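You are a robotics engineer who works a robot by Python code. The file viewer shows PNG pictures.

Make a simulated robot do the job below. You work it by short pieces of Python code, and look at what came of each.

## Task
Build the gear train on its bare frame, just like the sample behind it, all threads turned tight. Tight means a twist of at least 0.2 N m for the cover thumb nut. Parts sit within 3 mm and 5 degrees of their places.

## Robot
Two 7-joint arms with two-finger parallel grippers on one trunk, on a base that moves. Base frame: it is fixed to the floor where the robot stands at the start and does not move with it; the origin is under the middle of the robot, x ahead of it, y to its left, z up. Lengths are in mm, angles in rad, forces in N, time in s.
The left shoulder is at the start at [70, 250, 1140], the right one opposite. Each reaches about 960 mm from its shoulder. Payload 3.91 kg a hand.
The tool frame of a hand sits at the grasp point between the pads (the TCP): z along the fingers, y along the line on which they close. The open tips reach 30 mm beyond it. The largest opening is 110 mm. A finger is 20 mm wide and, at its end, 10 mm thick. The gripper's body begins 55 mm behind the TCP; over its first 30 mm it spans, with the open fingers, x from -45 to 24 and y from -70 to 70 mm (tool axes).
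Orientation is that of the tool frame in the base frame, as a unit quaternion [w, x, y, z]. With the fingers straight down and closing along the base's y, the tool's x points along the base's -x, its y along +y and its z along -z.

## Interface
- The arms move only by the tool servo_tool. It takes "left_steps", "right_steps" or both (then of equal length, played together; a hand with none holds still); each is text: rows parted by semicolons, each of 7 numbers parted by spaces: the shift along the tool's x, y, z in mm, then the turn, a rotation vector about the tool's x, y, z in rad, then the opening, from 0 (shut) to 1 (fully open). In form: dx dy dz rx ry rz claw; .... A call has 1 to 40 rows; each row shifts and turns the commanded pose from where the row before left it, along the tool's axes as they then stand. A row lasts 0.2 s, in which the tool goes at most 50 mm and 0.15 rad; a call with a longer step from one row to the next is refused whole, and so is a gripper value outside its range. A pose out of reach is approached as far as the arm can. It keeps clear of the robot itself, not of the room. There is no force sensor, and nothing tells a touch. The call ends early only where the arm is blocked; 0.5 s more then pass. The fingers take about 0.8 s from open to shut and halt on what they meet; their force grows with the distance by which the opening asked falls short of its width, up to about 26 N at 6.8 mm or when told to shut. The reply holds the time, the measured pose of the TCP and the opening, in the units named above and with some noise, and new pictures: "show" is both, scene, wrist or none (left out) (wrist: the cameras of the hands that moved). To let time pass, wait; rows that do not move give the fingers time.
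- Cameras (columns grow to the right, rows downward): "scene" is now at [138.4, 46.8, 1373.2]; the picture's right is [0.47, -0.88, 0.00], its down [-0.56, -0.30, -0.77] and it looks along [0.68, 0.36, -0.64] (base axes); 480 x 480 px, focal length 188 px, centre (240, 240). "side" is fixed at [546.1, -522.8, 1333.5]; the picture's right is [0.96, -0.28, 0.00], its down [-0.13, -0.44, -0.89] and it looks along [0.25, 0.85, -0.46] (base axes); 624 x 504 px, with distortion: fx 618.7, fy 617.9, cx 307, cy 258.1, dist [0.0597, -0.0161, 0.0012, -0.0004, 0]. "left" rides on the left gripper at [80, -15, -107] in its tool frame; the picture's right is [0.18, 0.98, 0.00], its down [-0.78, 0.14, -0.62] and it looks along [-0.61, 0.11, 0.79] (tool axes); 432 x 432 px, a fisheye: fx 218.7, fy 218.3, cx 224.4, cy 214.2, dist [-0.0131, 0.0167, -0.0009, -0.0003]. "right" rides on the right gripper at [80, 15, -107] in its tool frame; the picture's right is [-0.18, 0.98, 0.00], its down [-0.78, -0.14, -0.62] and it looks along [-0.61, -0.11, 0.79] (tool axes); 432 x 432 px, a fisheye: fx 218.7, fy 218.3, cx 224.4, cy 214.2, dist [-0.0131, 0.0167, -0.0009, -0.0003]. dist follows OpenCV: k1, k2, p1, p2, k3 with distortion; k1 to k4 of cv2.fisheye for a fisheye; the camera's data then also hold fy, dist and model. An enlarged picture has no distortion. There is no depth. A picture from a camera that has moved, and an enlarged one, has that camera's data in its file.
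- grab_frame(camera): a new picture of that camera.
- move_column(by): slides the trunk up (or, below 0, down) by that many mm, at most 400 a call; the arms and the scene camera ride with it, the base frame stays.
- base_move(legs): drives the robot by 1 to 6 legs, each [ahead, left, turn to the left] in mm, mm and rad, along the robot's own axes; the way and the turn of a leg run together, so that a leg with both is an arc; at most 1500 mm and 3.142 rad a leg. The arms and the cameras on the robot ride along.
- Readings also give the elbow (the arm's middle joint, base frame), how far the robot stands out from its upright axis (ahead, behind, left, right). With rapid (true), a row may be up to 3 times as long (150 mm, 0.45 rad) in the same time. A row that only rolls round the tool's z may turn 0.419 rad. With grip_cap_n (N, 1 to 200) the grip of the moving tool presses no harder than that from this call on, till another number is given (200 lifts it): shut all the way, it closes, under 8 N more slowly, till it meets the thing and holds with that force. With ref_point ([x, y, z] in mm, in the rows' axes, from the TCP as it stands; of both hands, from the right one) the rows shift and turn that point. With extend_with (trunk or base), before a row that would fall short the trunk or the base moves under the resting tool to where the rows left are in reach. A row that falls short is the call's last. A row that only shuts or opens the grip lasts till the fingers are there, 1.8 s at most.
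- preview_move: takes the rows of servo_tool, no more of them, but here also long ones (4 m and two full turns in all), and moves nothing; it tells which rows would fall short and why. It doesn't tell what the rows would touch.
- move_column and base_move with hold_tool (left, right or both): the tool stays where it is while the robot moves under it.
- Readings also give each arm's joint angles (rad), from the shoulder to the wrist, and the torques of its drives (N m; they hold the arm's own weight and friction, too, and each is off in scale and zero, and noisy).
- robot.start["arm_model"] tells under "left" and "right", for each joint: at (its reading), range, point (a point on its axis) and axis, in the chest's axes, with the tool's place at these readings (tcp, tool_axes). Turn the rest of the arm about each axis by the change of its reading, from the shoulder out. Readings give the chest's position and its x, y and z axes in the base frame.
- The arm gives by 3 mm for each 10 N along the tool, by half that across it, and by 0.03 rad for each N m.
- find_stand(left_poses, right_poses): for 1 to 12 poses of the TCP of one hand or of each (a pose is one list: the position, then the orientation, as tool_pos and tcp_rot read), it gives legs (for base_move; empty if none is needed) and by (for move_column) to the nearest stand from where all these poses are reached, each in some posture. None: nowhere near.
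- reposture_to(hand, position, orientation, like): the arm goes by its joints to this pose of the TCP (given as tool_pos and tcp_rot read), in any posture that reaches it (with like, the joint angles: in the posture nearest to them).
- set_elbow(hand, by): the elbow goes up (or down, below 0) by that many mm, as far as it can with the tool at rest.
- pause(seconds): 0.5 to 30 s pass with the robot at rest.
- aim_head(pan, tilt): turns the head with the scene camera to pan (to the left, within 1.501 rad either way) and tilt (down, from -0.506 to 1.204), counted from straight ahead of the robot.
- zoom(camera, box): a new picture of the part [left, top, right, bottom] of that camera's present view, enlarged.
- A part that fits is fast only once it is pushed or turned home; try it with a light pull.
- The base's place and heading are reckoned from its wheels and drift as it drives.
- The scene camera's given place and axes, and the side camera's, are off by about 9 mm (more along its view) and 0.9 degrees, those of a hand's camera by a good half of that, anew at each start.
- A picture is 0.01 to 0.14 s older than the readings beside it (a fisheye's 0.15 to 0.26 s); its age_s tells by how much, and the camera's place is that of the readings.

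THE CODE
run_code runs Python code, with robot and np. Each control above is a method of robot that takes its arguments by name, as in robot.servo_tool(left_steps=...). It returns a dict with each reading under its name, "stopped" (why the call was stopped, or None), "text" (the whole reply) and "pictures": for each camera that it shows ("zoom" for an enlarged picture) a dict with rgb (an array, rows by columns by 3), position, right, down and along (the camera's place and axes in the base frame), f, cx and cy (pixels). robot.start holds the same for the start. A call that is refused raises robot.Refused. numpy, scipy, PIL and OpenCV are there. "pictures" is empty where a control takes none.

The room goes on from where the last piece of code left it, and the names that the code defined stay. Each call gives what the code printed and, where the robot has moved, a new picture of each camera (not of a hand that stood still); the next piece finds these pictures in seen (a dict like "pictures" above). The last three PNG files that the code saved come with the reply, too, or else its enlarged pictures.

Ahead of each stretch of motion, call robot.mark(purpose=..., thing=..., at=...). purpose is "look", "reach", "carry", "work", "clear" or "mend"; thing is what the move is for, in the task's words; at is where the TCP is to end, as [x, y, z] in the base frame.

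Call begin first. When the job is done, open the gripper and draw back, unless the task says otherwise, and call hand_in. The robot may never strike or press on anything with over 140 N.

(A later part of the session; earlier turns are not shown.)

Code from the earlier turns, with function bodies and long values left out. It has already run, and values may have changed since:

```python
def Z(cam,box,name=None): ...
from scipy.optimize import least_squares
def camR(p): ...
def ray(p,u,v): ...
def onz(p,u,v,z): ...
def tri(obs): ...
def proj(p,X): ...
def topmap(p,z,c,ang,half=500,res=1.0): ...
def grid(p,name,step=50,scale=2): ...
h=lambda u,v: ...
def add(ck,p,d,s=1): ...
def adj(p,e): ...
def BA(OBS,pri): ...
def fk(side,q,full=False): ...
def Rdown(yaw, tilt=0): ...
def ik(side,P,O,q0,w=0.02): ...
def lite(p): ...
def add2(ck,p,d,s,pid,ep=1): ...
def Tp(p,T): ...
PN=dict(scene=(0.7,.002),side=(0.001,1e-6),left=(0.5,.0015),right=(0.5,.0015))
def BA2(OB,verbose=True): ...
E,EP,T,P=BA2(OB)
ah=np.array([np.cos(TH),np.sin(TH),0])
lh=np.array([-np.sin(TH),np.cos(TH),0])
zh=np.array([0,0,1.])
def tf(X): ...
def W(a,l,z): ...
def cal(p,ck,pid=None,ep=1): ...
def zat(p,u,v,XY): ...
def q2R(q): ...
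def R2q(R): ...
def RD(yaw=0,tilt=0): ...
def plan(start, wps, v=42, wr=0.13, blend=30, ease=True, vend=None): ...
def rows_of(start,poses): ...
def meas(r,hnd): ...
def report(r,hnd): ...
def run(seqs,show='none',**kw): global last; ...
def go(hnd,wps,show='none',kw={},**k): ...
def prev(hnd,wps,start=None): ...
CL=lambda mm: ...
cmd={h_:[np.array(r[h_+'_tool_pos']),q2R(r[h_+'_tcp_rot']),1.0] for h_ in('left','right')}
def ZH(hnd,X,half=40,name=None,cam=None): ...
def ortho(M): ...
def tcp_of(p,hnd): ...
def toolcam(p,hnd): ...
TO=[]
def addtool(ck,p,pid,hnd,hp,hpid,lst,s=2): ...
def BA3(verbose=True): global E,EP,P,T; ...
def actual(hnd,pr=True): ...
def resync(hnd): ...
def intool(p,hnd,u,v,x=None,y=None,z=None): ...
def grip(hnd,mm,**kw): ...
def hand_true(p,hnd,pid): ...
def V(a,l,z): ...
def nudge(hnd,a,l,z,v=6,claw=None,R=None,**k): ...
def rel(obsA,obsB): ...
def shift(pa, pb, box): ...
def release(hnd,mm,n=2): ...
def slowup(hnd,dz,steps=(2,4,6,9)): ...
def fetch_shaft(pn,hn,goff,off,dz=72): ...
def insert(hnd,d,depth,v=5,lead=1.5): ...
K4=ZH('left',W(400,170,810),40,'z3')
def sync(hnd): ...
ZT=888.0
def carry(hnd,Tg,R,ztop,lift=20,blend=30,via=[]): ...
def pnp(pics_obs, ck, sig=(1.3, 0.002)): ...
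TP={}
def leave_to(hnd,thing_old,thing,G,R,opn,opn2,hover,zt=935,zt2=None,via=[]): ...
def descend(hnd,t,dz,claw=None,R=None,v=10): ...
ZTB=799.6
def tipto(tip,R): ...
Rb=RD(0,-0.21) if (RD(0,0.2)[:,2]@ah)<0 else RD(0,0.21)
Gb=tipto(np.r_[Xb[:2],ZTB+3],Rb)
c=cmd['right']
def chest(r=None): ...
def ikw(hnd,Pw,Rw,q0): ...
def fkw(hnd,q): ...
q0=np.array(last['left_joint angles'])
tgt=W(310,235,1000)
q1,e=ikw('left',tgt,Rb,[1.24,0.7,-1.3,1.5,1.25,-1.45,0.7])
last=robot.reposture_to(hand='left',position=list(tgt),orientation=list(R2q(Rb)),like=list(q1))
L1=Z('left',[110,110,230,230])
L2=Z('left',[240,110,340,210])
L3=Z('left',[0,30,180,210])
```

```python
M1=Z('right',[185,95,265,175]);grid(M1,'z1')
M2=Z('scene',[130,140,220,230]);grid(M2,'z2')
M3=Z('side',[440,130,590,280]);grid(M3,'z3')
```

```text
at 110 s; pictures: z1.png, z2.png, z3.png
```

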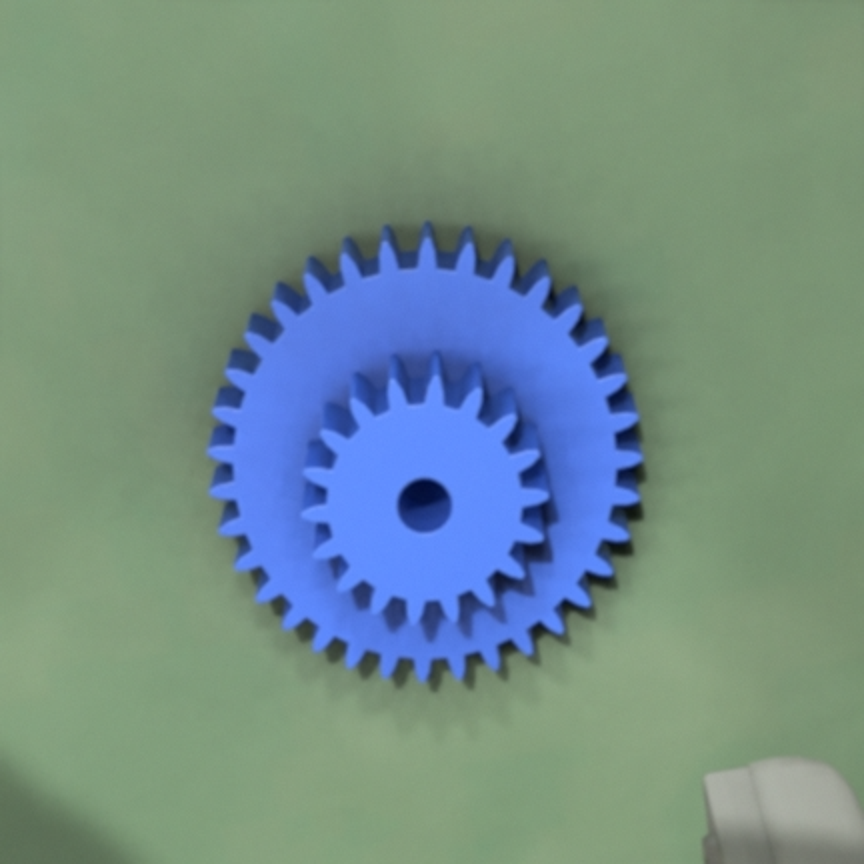

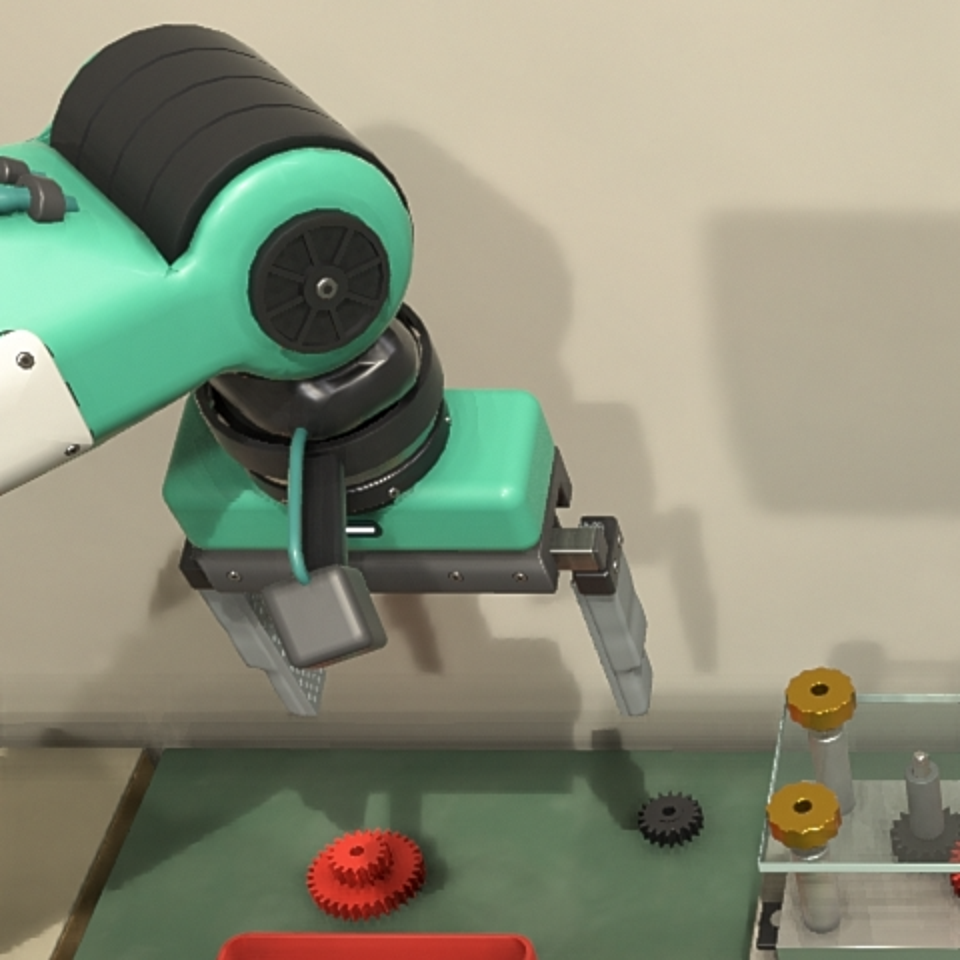

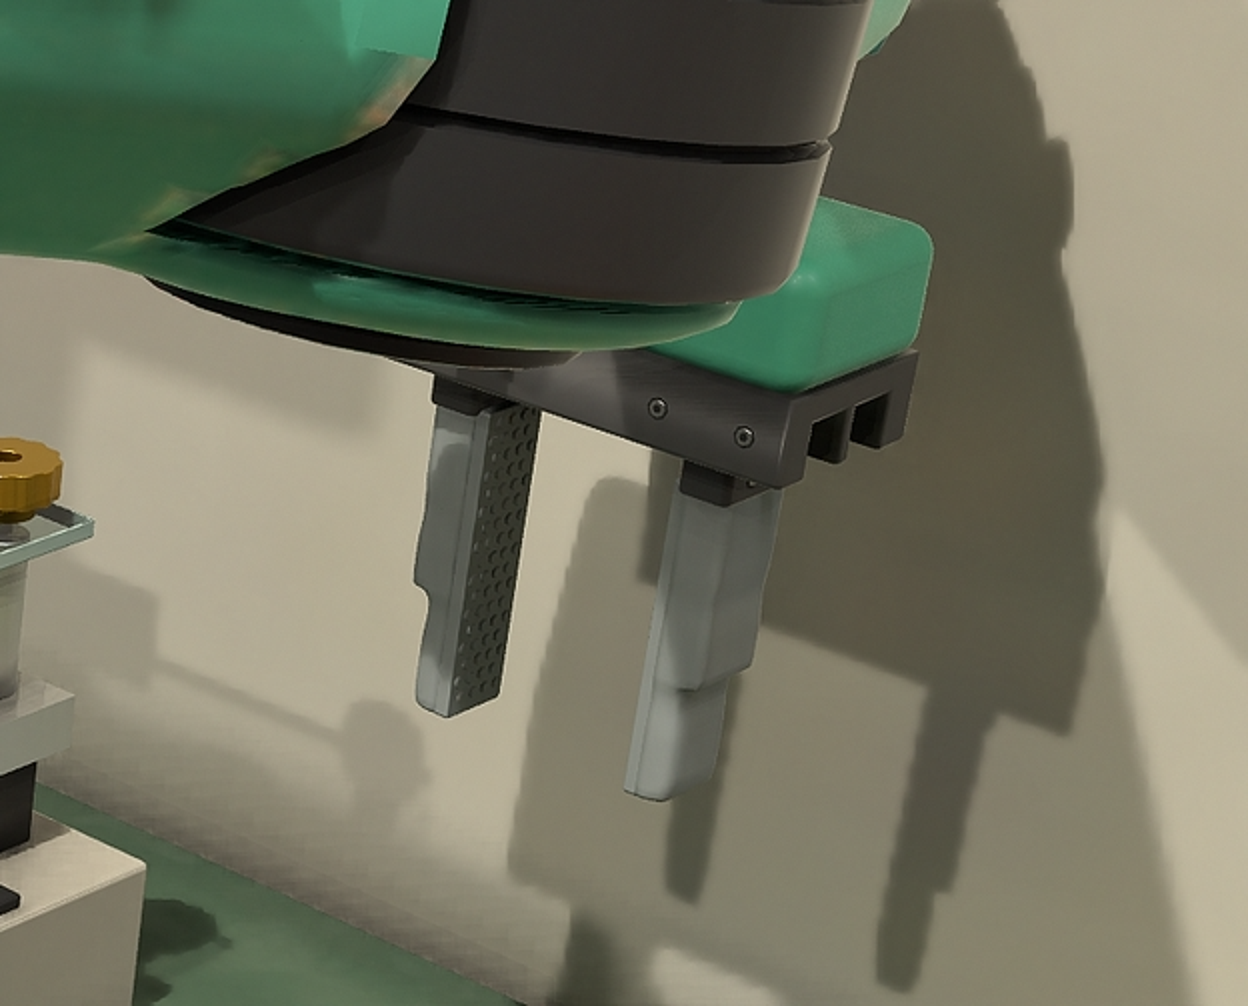

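```python
add2('left',L1,dict(pur=(336,293),blk=(677,432),bx5=(420,73),bx6=(324,240)),2,'left2')
add2('left',L2,dict(red=(358.5,505)),2,'left2')
add2('left',L3,dict(snFL=(418,576),snBL=(532,773),bx3=(684,444),bx1=(730,429)),2,'left2')
add2('left',K4,dict(pur=(371,392),bx5=(402,274),bx6=(273,393),bx3=(143,104)),2,'left1b')
add2('scene',M2,dict(red=(357,851),blk=(668.5,811),snFL=(801,806),snBL=(819,690)),2,'scene2')
add2('right',M1,dict(blu=(425,505)),2,'right4')
addtool('left',L1,'left2','left',L1,'left2',[((10,-55.75,30),(367,451))])
addtool('left',L2,'left2','left',L2,'left2',[((10,55.75,30),(433,705))])
addtool('scene',M2,'scene2','left',L1,'left2',[((10,-55.75,30),(621,714)),((10,55.75,30),(318,714))])
addtool('side',M3,'side0','right',M1,'right4',[((10,23.8,30),(448,717)),((-10,23.8,30),(498,698))])
Pold=dict(P)
BA3()
for n in('blk','pur','red','blu','yel','bx5','bx6','snBL','h1','h2','h3','h5','nA','nL'): print(n,tf(P[n]),tf(P[n])-tf(Pold[n]) if n in Pold else '')
```

```text
rms 0.6366201025167669 [('bx5', 'left1', 4.2), ('sFL', 'right1', 2.1), ('cBL', 'left0', 1.8), ('cBL', 'scene1', 1.8), ('cFL', 'scene0', 1.7)]
tool res mm [ 0.12 -0.05 -0.21 -0.08 -0.14  0.08  0.38 -0.29  0.09  0.01  0.09  0.01
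 -0.22  0.16 -0.    0.05 -0.02 -0.03  0.1   0.05 -0.07  0.02 -0.38  0.49
  0.46 -0.52]
scene [ 7.04 11.56  0.05] [ -0.69 -17.05   5.57]
side [-0.58  1.58  3.84] [-3.74 -2.91 -0.3 ]
left [-0.49 -2.16 -2.4 ] [8.58 0.88 0.61]
right [1.84 1.27 2.86] [ 5.57  5.87 -1.27]
   left0 [ 0.48  0.34 -1.12] [-0.03 -0.07  0.73]
   left1 [-0.72 -0.12  0.62] [-1.5   0.17 -0.71]
   left1b [0.29 0.92 0.29] [1.9  0.13 0.61]
   left2 [ 1.02  0.28 -0.42] [ 1.22 -0.34 -0.78]
   right0 [0.44 0.24 0.94] [ 0.53  1.19 -1.03]
   right1 [ 0.12  0.58 -1.36] [-0.78 -0.03 -0.02]
   right2 [-0.25 -1.8   0.3 ] [ 0.3  -0.31  0.84]
   right2b [-0.89  2.02 -0.28] [1.17 0.55 0.53]
   right3 [-0.13 -0.7   0.68] [-1.18 -0.64 -0.26]
   right4 [-0.02 -0.74  0.31] [-0.6   0.2   0.55]
   scene0 [ 0.17 -0.18 -0.4 ] [-0.59 -0.28  0.1 ]
   scene1 [-0.28  0.17  0.47] [ 0.23 -0.31  0.14]
   scene2 [ 0.2   0.16 -0.08] [ 0.33 -0.09 -0.01]
blk [420.04 206.89 807.72] [-4.46 -1.86  3.29]
pur [396.78 123.   808.2 ] 
red [383.36 340.63 817.92] [-0.33 -1.08 -0.16]
blu [ 380.17 -229.43  819.46] [-0.1  -0.51  0.71]
yel [139.59  -0.83 819.27] [ 0.09 -0.57 -0.04]
bx5 [344.47 144.07 800.56] 
bx6 [345.19 142.79 868.33] 
snBL [320.9  108.14 968.81] [ 0.75 -0.5  -0.44]
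h1 [  7.95  70.27 839.25] [ 0.03 -0.56 -0.29]
h2 [ -8.24  35.93 839.22] [ 0.03 -0.55 -0.25]
h3 [  8.36   0.17 839.22] [ 0.03 -0.55 -0.17]
h5 [  8.42 -65.89 839.15] [ 0.04 -0.54 -0.06]
nA [ 109.   -115.28  813.21] [ 0.07 -0.59  0.14]
nL [-76.   229.61 813.42] [ 0.03 -0.69 -0.62]
at 110 s; pictures: none, as the robot has not moved
```

```python
TP={k:v+V(0.03,-0.55,0) for k,v in TP.items()}
Gb=tipto(np.r_[P['blk'][:2],ZTB+3],Rb)
r=go('left',[(Gb-Rb[:,2]*75,Rb,CL(48)),(Gb-Rb[:,2]*18,Rb,CL(46))],blend=25)
sync('left')
D1=ZH('left',P['blk'],60,'z1')
D1s=ZH('left',P['blk'],25,'z2','scene')
```

```text
left t 111.9 stop None meas [409.   207.91 849.3 ] cmd [410.03 206.89 849.55] rot err mrad [-1.15 -1.88 -3.84] w 46.2
   q [ 1.14  0.35 -1.31  0.85  1.09 -1.19  0.52] tau [28.55 -0.15  2.5   5.09 -0.15  0.2   0.14] elbow [  33.45  363.38 1114.1 ]
  sync [-1.02  1.26  0.01] [-1.21 -2.98 -4.  ] diff [-0.02 -0.49 -0.52]
at 112 s; pictures: scene, left, side, z1.png, z2.png
```

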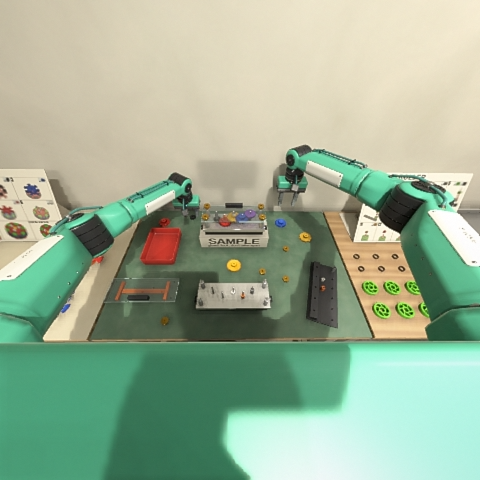

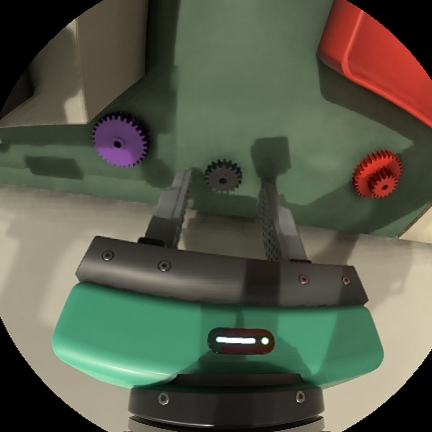

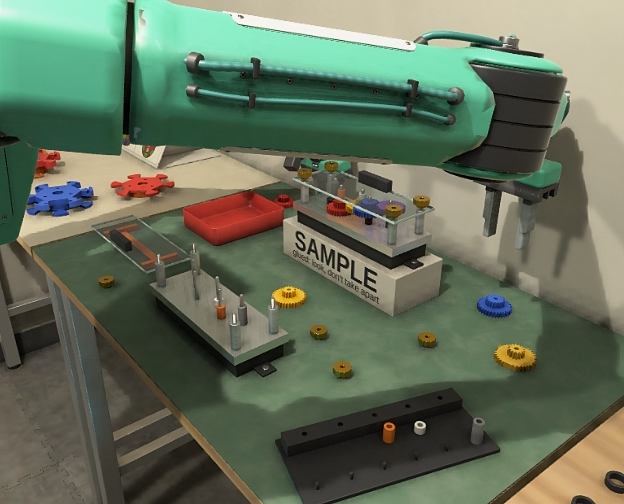

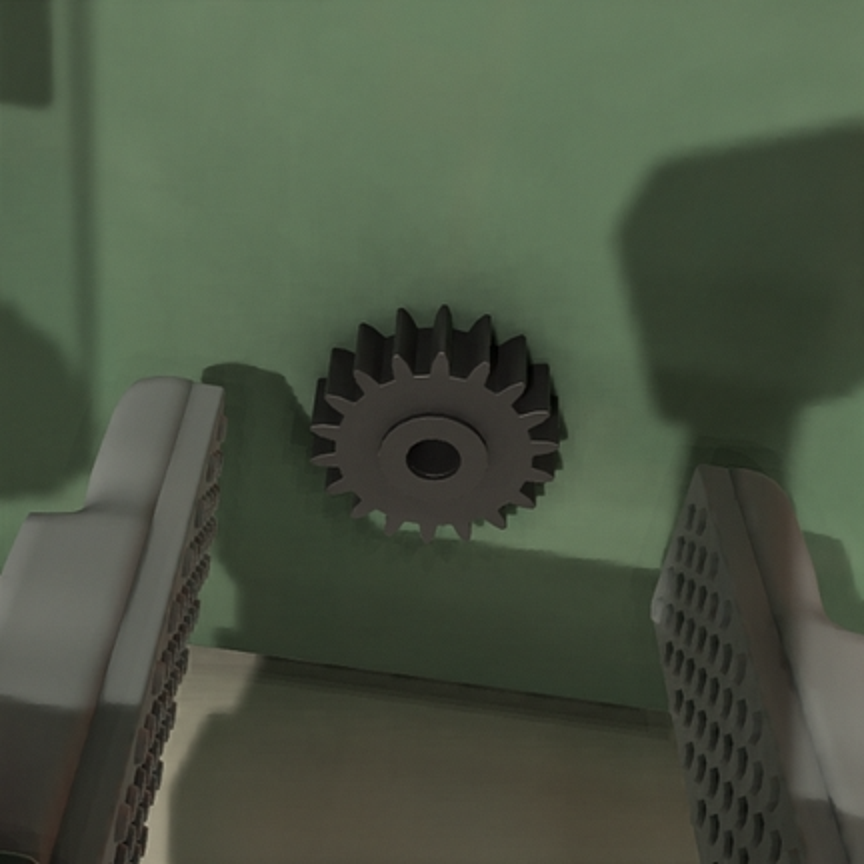

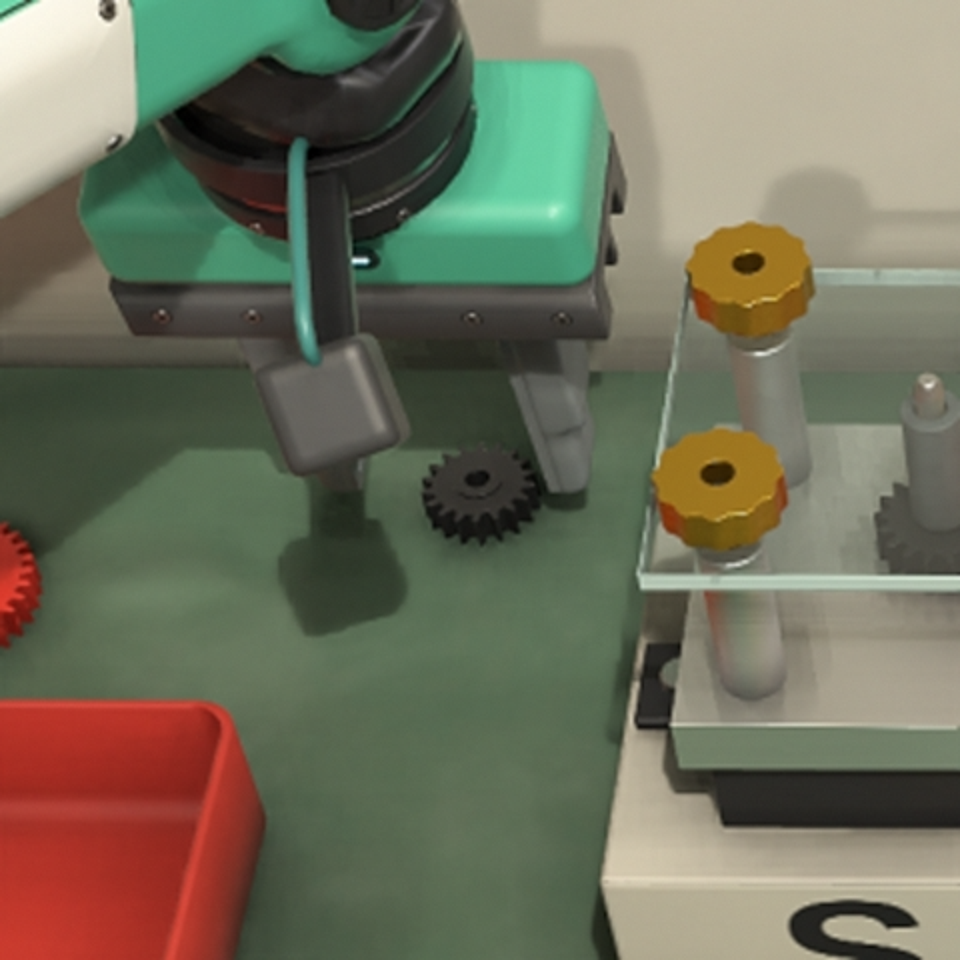

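```python
def fitgear(c,pts,N,Rr=None,z=None,X0=None,tilt=False):
    # pts: tooth tips in 2x picture coords; gear level. Either the radius or the height is known
    pts=np.array(pts,float)/2
    if X0 is None: X0=np.mean([onz(c,u,v,z if z else 810) for u,v in pts],0)
    def plane(x):
        n=np.array([x[5],x[6],1.]) if tilt else zh;n=n/np.linalg.norm(n);o=np.array(c['position'])
        return np.array([o+ray(c,u,v)*((x[:3]-o)@n)/(ray(c,u,v)@n) for u,v in pts])-x[:3]
    def r(x):
        D=plane(x);an=np.arctan2(D@lh,D@ah);rr=np.linalg.norm(D,axis=1)
        return np.r_[rr-x[3],((an-x[4]+np.pi/N)%(2*np.pi/N)-np.pi/N)*x[3],(x[3]-Rr)*100 if Rr else (x[2]-z)*100,x[5]*1e-3,x[6]*1e-3]
    x=np.r_[X0,Rr or 20,0,0,0];D=plane(x);x[4]=np.angle(np.exp(1j*N*np.arctan2(D@lh,D@ah)).sum())/N
    s=least_squares(r,x);x=s.x
    print('  gear centre',tf(x[:3]),'R %.2f phase %.2f deg (pitch %.2f) rms %.2f'%(x[3],np.degrees(x[4]),360/N,np.sqrt(np.mean(s.fun**2))),('tilt',np.degrees([x[5:7]@ah[:2],x[5:7]@lh[:2]])) if tilt else '')
    return x[:3],x[4]
c=cal(D1,'left')
tips=[(442,353),(397,356),(357,372),(326,398),(311,428),(311,460),(326,491),(353,516),(388,534),(428,543),(467,541),(504,528),(535,505),(555,478),(559,446),(549,413),(524,384),(486,363)]
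Xc,ph=fitgear(c,tips,18,Rr=15);fitgear(c,tips,18,z=807.6)
print(zat(c,445/2,306/2,onz(c,442/2,353/2,Xc[2])),zat(c,433/2,457/2,Xc))
print(tf(tcp_of(D1,'left')[0]),tf(cmd['left'][0]))
L1=Z('left',[70,80,180,190]);grid(L1,'z1')
L2=Z('left',[330,130,420,220]);grid(L2,'z2')
```

```text
gear centre [420.12 206.96 806.92] R 15.00 phase 6.25 deg (pitch 20.00) rms 0.10 
  gear centre [419.52 206.89 807.6 ] R 14.92 phase 6.25 deg (pitch 20.00) rms 0.10 
(np.float64(798.21), np.float64(0.0)) (np.float64(807.53), np.float64(0.12))
[409.02 208.4  849.82] [409.01 208.15 849.56]
at 112 s; pictures: z1.png, z2.png
```

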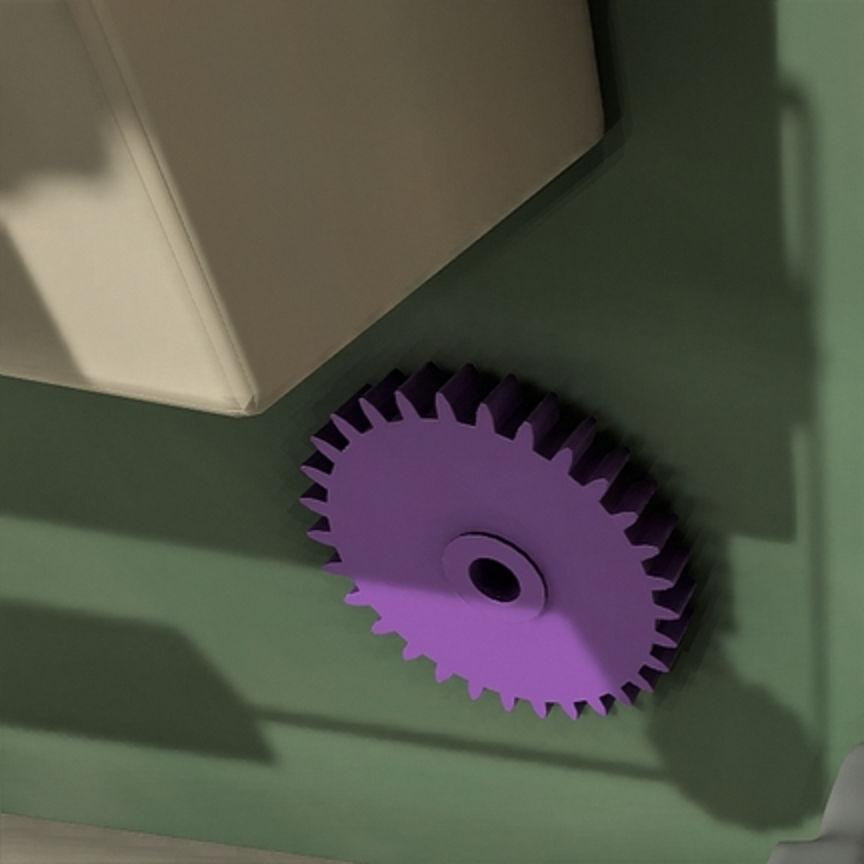

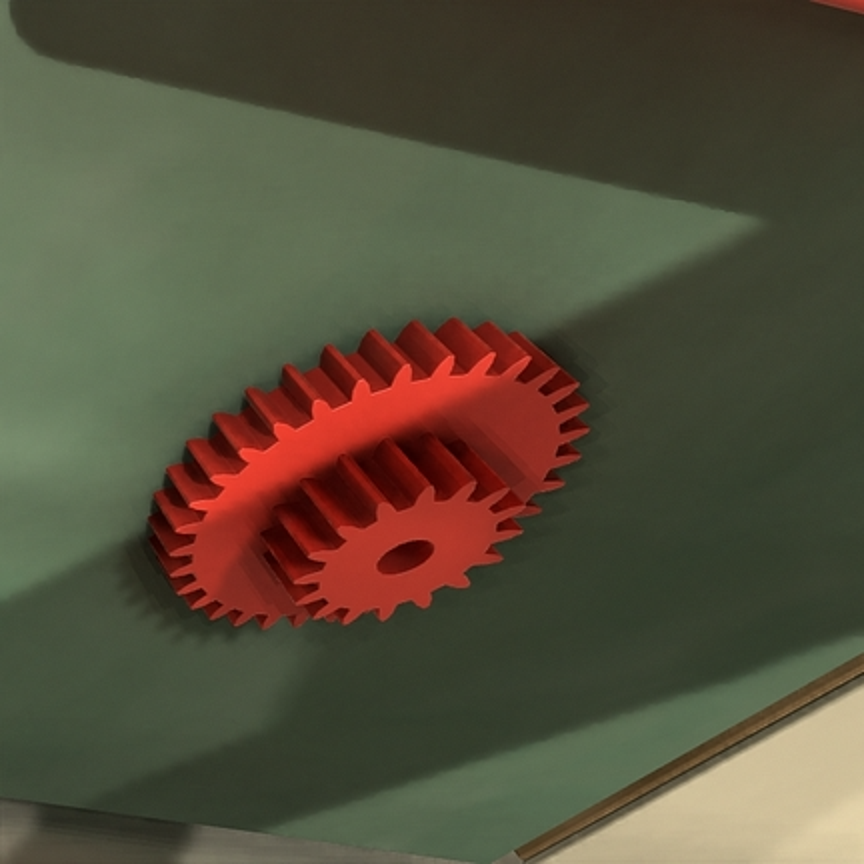

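```python
add2('left',L1,dict(pur=(494,580),bx5=(605,138),bx6=(254,412)),2,'left3')
add2('left',L2,dict(red=(405,557)),2,'left3')
add2('left',D1,dict(blk=(433,457)),2,'left3')
addtool('left',D1,'left3','left',D1,'left3',[((10,-23.85,30),(224,387)),((10,23.85,30),(699,464))])
Lpur=L1
Rg=RD(0.109,0.21)
off=cmd['left'][0]-tcp_of(D1,'left')[0]
G=np.r_[Xc[:2],803.0]-28.6*Rg[:,2]+off
r=go('left',[(G-Rg[:,2]*10,Rg,CL(44)),(G,Rg,CL(42))],v=8,blend=4)
grip('left',0)
D2=ZH('left',P['blk'],45,'z1')
```

```text
left t 113.3 stop None meas [415.72 205.04 830.4 ] cmd [414.18 206.07 830.71] rot err mrad [ 3.08  9.23 -1.47] w 41.9
   q [ 1.13  0.28 -1.31  0.73  1.07 -1.18  0.59] tau [27.7  -0.69  1.49  4.3  -0.04  0.27  0.1 ] elbow [  39.89  339.12 1112.2 ]
left t 114.2 stop None meas [414.98 203.72 831.7 ] cmd [414.18 206.07 830.71] rot err mrad [-1.71  1.84 -4.  ] w 28.4
   q [ 1.13  0.29 -1.31  0.74  1.07 -1.17  0.59] tau [26.25  0.27  0.84  4.05 -0.16 -0.31  0.12] elbow [  40.29  341.76 1110.3 ]
at 114 s; pictures: scene, left, side, z1.png
```

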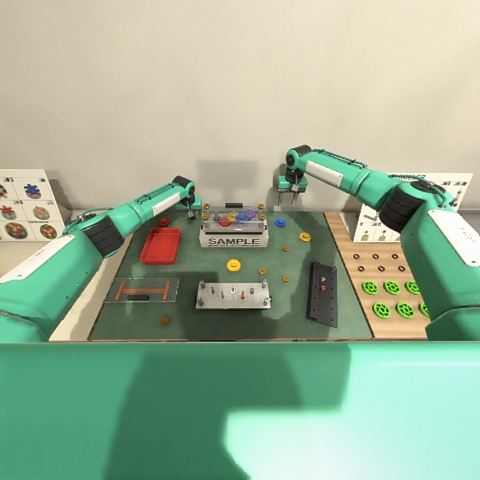

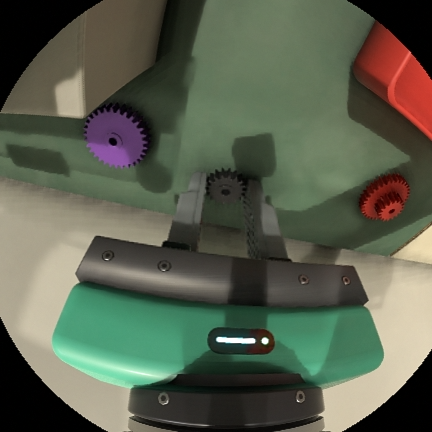

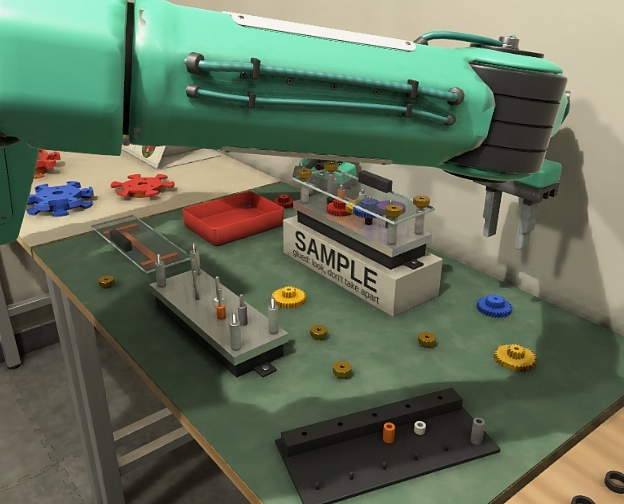

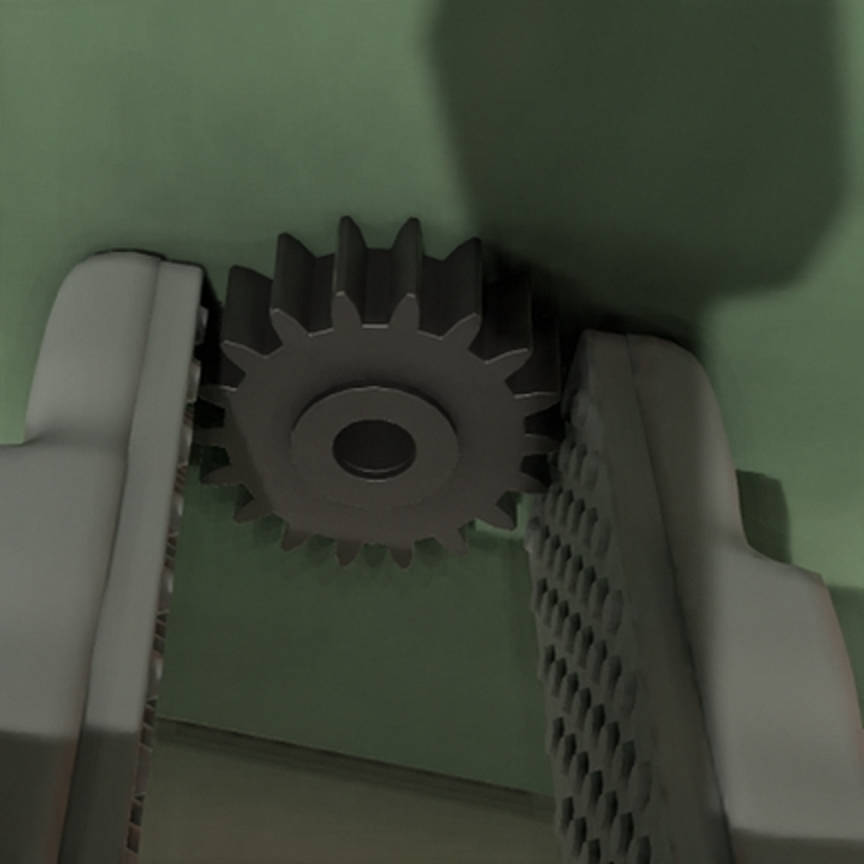

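```python
H=P['h1'];Rp=RD(0.6,0.21)
robot.mark(purpose='carry',thing='black gear',at=list(H+[0,0,32]))
Tg=np.r_[H[:2],ZT+5+16]-28.6*Rp[:,2]
s=slowup('left',15,(3,5,7));c0_=s[-1][0]
s+=plan(s[-1],[(c0_+V(-20,8,80),Rg,0),(W(190,205,955),RD(0.3,0.21),0),(Tg+[0,0,28],Rp,0),(Tg,Rp,0)],blend=30)
run({'left':s});sync('left')
D4=ZH('left',np.r_[H[:2],ZT+10],48,'z1')
D4s=ZH('left',np.r_[H[:2],ZT],42,'z2','side')
```

```text
left t 118.4 stop None meas [  2.33  65.61 937.7 ] cmd [  3.03  66.91 936.97] rot err mrad [ 5.73  6.13 -6.49] w 28.4
   q [ 1.16  0.47 -1.64  2.23  0.98 -1.75  2.35] tau [18.85 -1.38  3.52  6.11 -0.18 -0.2   0.14] elbow [  21.27  408.51 1124.3 ]
  sync [-0.82 -1.72 -0.11] [ 6.17  6.13 -6.33] diff [0.23 0.84 1.67]
at 118 s; pictures: scene, left, side, z1.png, z2.png
```

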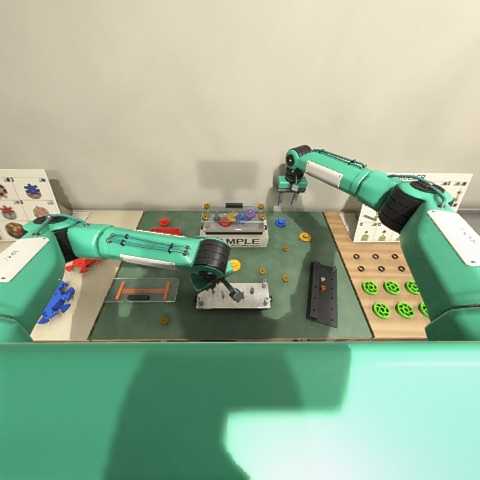

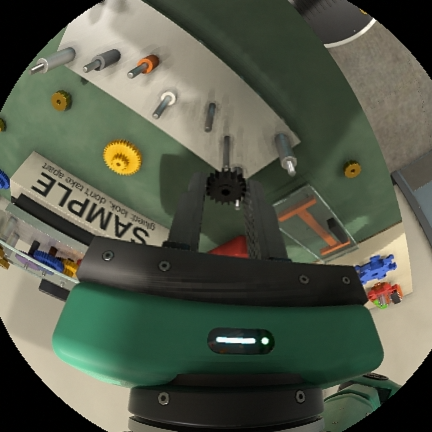

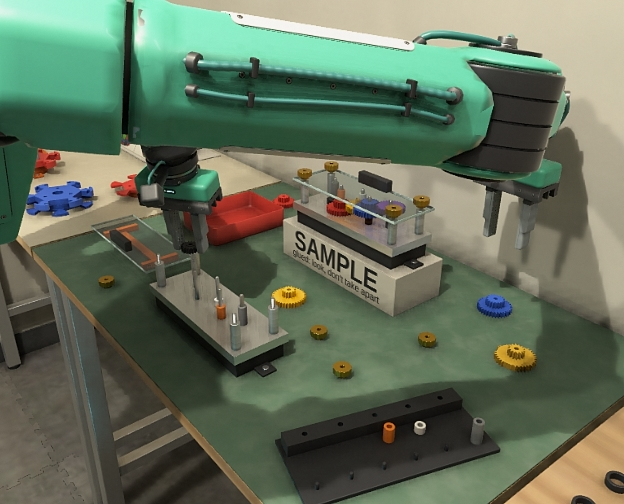

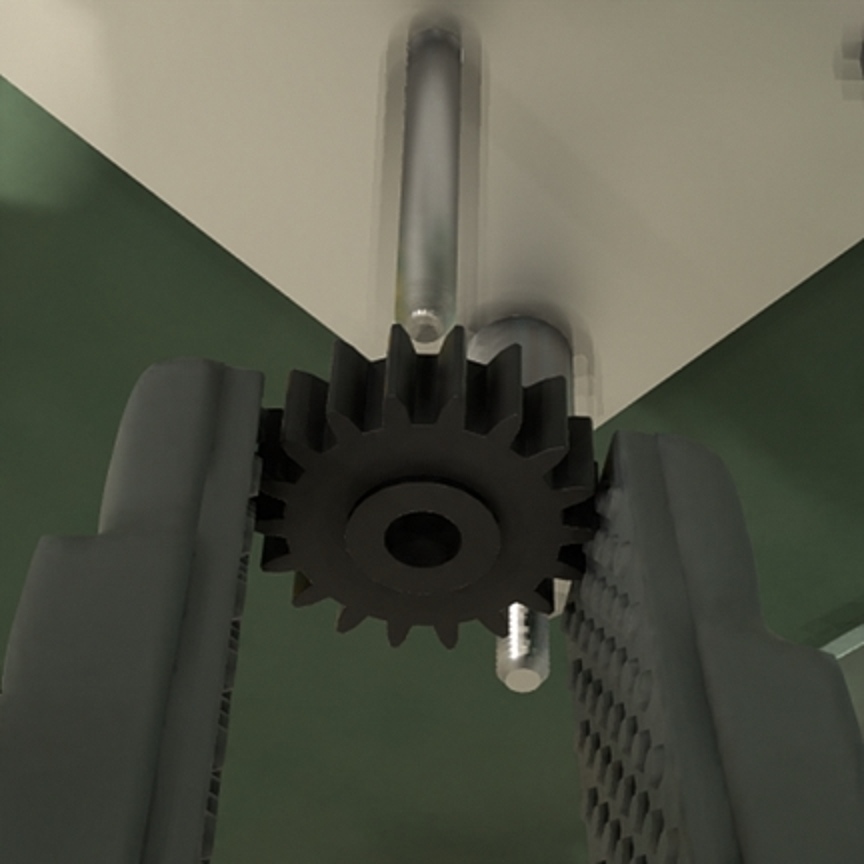

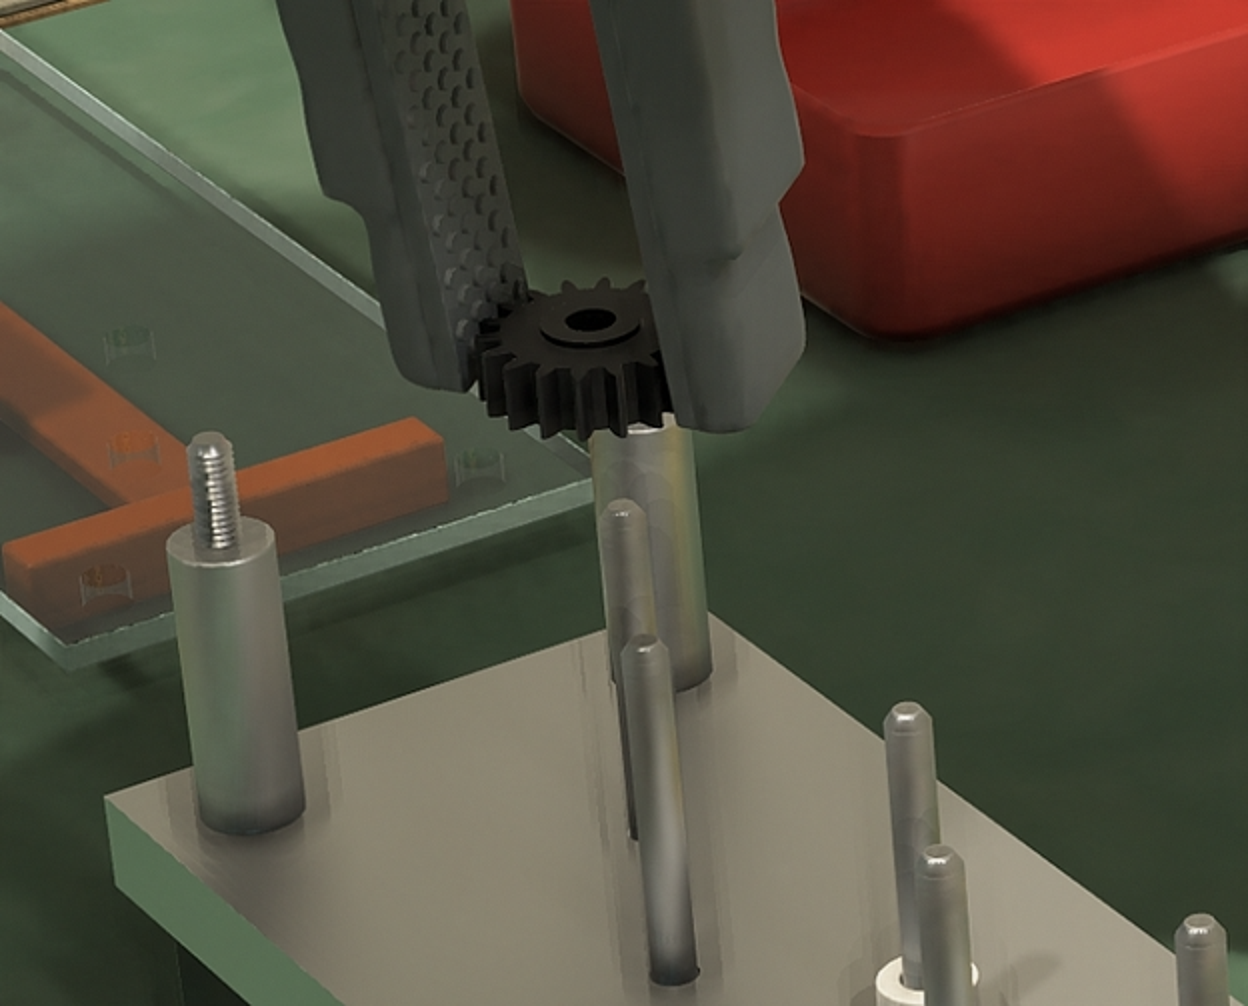

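```python
D4b=Z('left',[130,40,320,230]);grid(D4b,'z1')
D4c=ZH('left',np.r_[H[:2],ZT],18,'z2','scene')
```

```text
at 118 s; pictures: z1.png, z2.png
```

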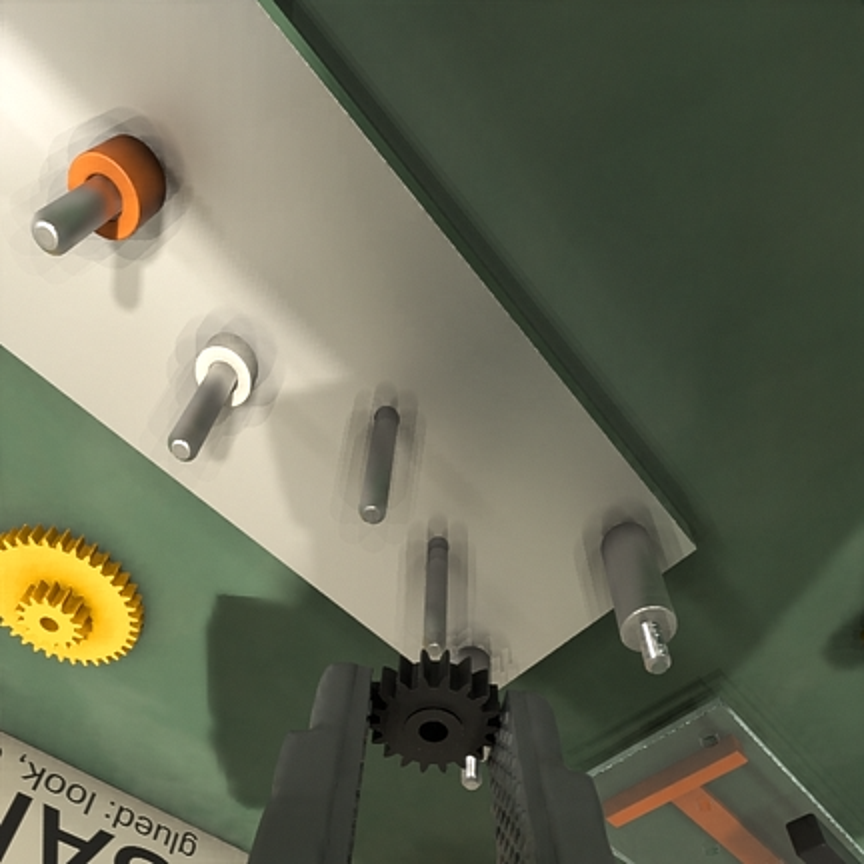

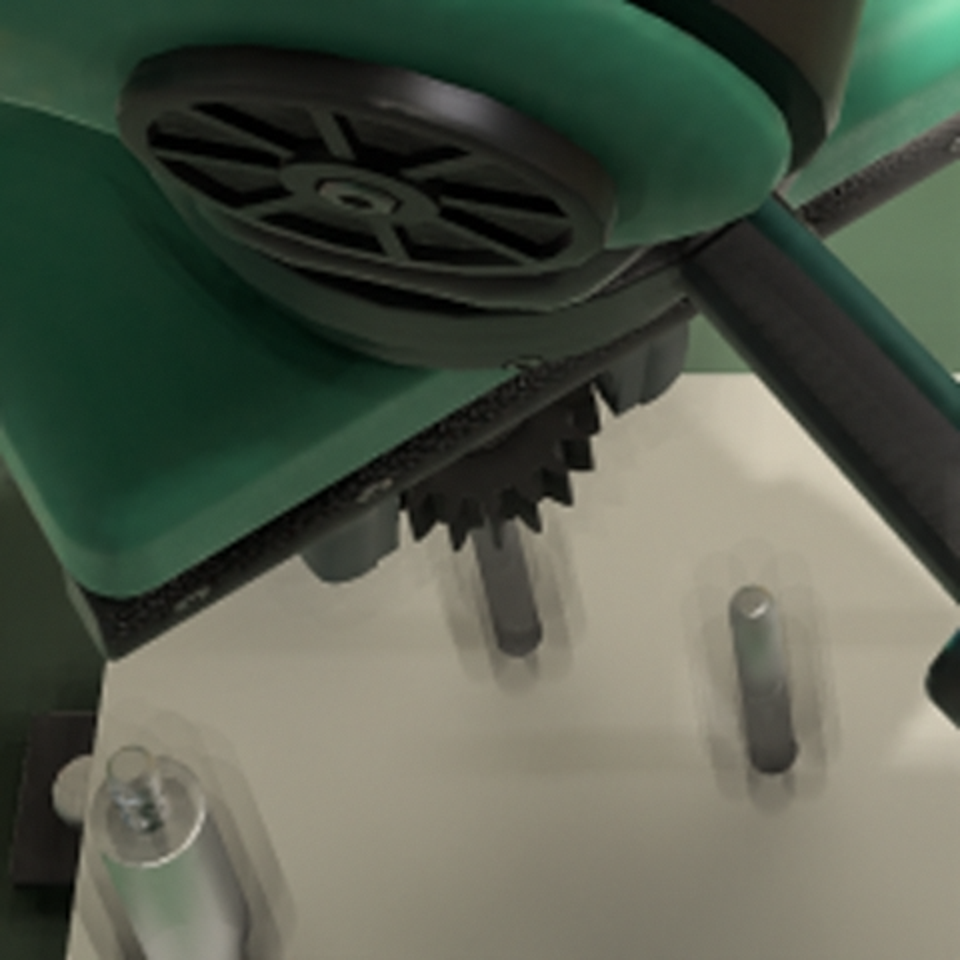

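```python
add2('left',D4b,dict(t2=(371.5,514),t3=(180,449),t4=(44.5,237),sFL=(659,665),cFL=(697,547),yel=(49,625)),2,'left4')
add2('left',D4,dict(t1=(425,330),sBL=(523,680)),2,'left4')
add2('side',D4s,dict(t1=(622,505),t2=(644,640),t3=(907,709),t4=(939,852),t5=(1200,921),sFL=(209,439),cFL=(104,797)),2,'side0',0)
add2('scene',D4c,dict(t2=(752,602),sFL=(130,766)),2,'scene3')
P.update(TP)
BA3(False);print(E['left'][:3],E['left'][3:]*1000,EP['left4'][:3],EP['left4'][3:]*1000)
for n in('t1','t2','t3','t4','sFL','sBL','h1','pur','red'): print(n,tf(P[n]))
c=cal(D4,'left','left4');s_=cal(D4s,'side')
d=rel([(c,423/2,539/2),(s_,590/2,320/2)],[(c,425/2,330/2),(s_,622/2,505/2)])
tips=[(393,397),(456,398),(332,413),(518,418),(284,446),(566,451),(257,487),(592,491),(256,530),(593,534),(263,571),(294,604),(339,632),(394,646),(451,647),(505,633),(551,612)]
Xc,ph=fitgear(c,tips,18,Rr=15,X0=np.r_[H[:2],913]);print(tf(Xc)-tf(P['t1']))
Xc2,ph=fitgear(c,tips,18,Rr=15,X0=np.r_[H[:2],913],tilt=True)
```

```text
[-0.27 -2.29 -0.62] [8.15 2.22 0.7 ] [ 0.38  4.07 -2.91] [ 1.93  0.78 -0.89]
t1 [  8.42  70.2  886.39]
t2 [ -8.06  35.41 886.7 ]
t3 [  8.63  -0.06 886.41]
t4 [ -6.56 -32.51 886.28]
sFL [-30.89 107.6  893.51]
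sBL [ 31.31 107.81 893.4 ]
h1 [  8.3   69.96 837.96]
pur [397.97 122.05 806.  ]
red [383.47 340.07 816.97]
rel [-0.88  0.78 27.39] [1. 1.] [0.1 0.1] target [  8.4   70.21 886.38]
  gear centre [  8.43  70.89 913.31] R 15.00 phase -6.01 deg (pitch 20.00) rms 0.16 
[ 0.01  0.69 26.92]
  gear centre [  8.54  71.01 913.14] R 15.00 phase -6.26 deg (pitch 20.00) rms 0.16 ('tilt', array([-0.47,  0.29]))
at 118 s; pictures: none, as the robot has not moved
```

```python
p_,R_=hand_true(D4,'left','left4');print(tf(p_),R_.T@(Xc-p_),D4['age_s'],D4s['age_s'],D4b['position'],D4['position'])
last=robot.pause(seconds=0.5);report(last,'left')
D5=ZH('left',np.r_[H[:2],ZT+10],48,'z1')
D5s=ZH('left',np.r_[H[:2],ZT],42,'z2','side')
print(D5['cx'],D5['cy'],D4['cx'],D4['cy'],D5s['cx'],D5s['cy'],D4s['cx'],D4s['cy'])
print(shift(D4,D5,(360,20,500,300)),shift(D4,D5,(100,350,270,600)),shift(D4s,D5s,(480,260,800,440)))
actual('left')
```

```text
[  2.22  65.47 941.2 ] [-2.16  0.76 28.99] 0.233 0.093 [ 578.3  251.  1024. ] [ 578.3  251.  1024. ]
left t 118.9 stop None meas [  2.42  65.57 938.  ] cmd [  2.21  65.19 936.86] rot err mrad [-0.27  0.24 -2.84] w 28.4
   q [ 1.16  0.47 -1.64  2.23  0.98 -1.75  2.35] tau [19.12 -0.7   3.53  5.75 -0.12 -0.21  0.12] elbow [  21.46  408.97 1123.8 ]
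205.1 363.5 205.1 361.8 993.8 247.3 991.5 243.1
[-0.33 11.91  0.98] [-0.01 -0.04  0.99] [-0.47  0.41  0.98]
  actual [  2.18  64.82 936.23] vs cmd [-0.04 -0.36 -0.63] rot [ 0.49 -0.04 -0.38]
at 119 s; pictures: scene, side, z1.png, z2.png
```

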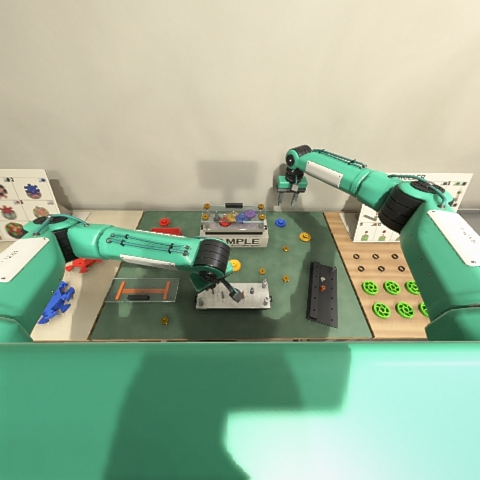

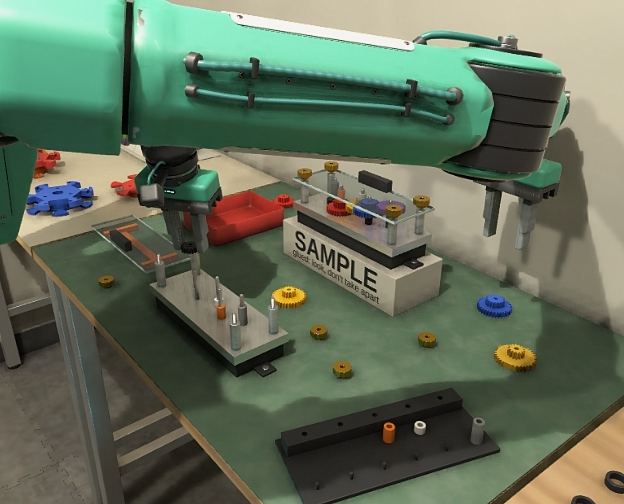

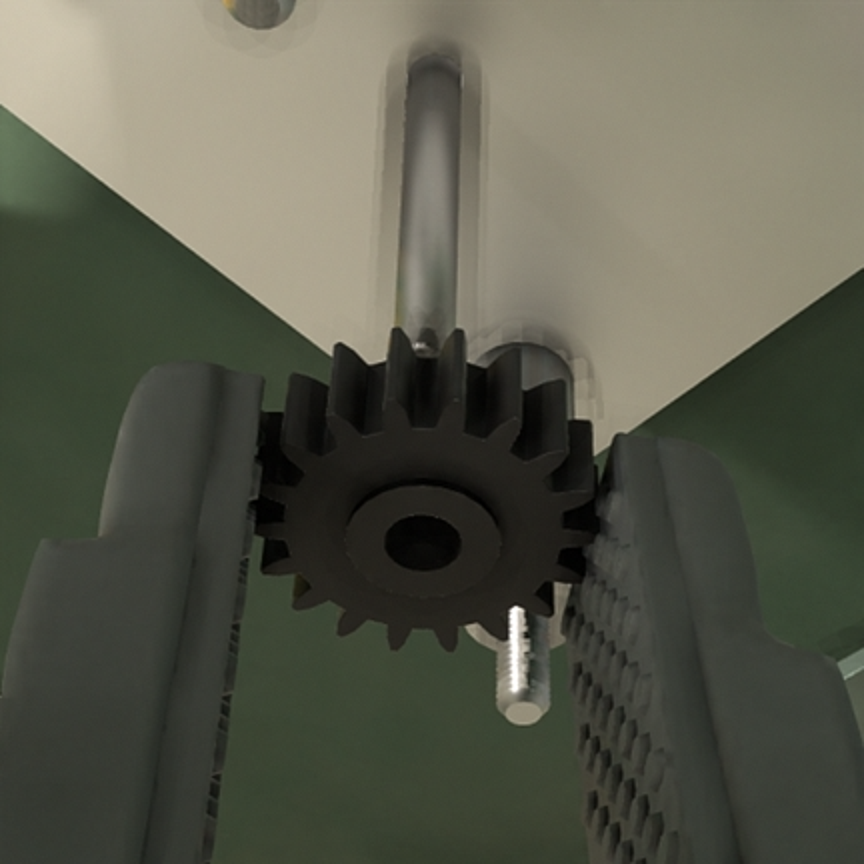

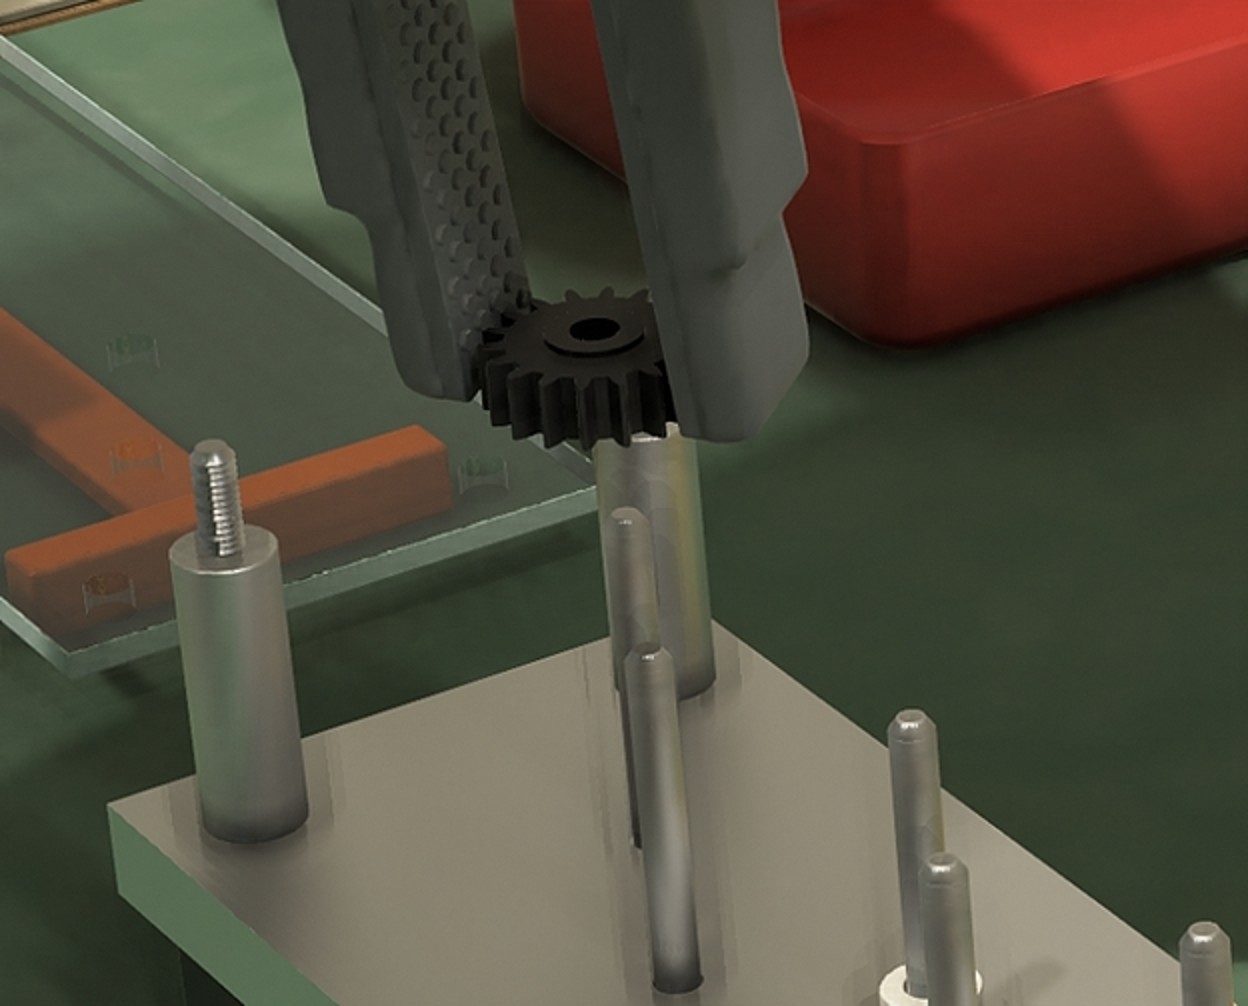

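```python
D5b=Z('left',[130,40,320,230]);grid(D5b,'z1')
TO=[t[:8]+(t[8]+'_r',) if t[0]!=t[5] else t for t in TO]
PN['stale']=(4,.003)
STALE={'right2','right2b','right3','left3','left4'}
import inspect
src=inspect.getsource(BA3) if False else None
```

```text
at 119 s; pictures: z1.png
```

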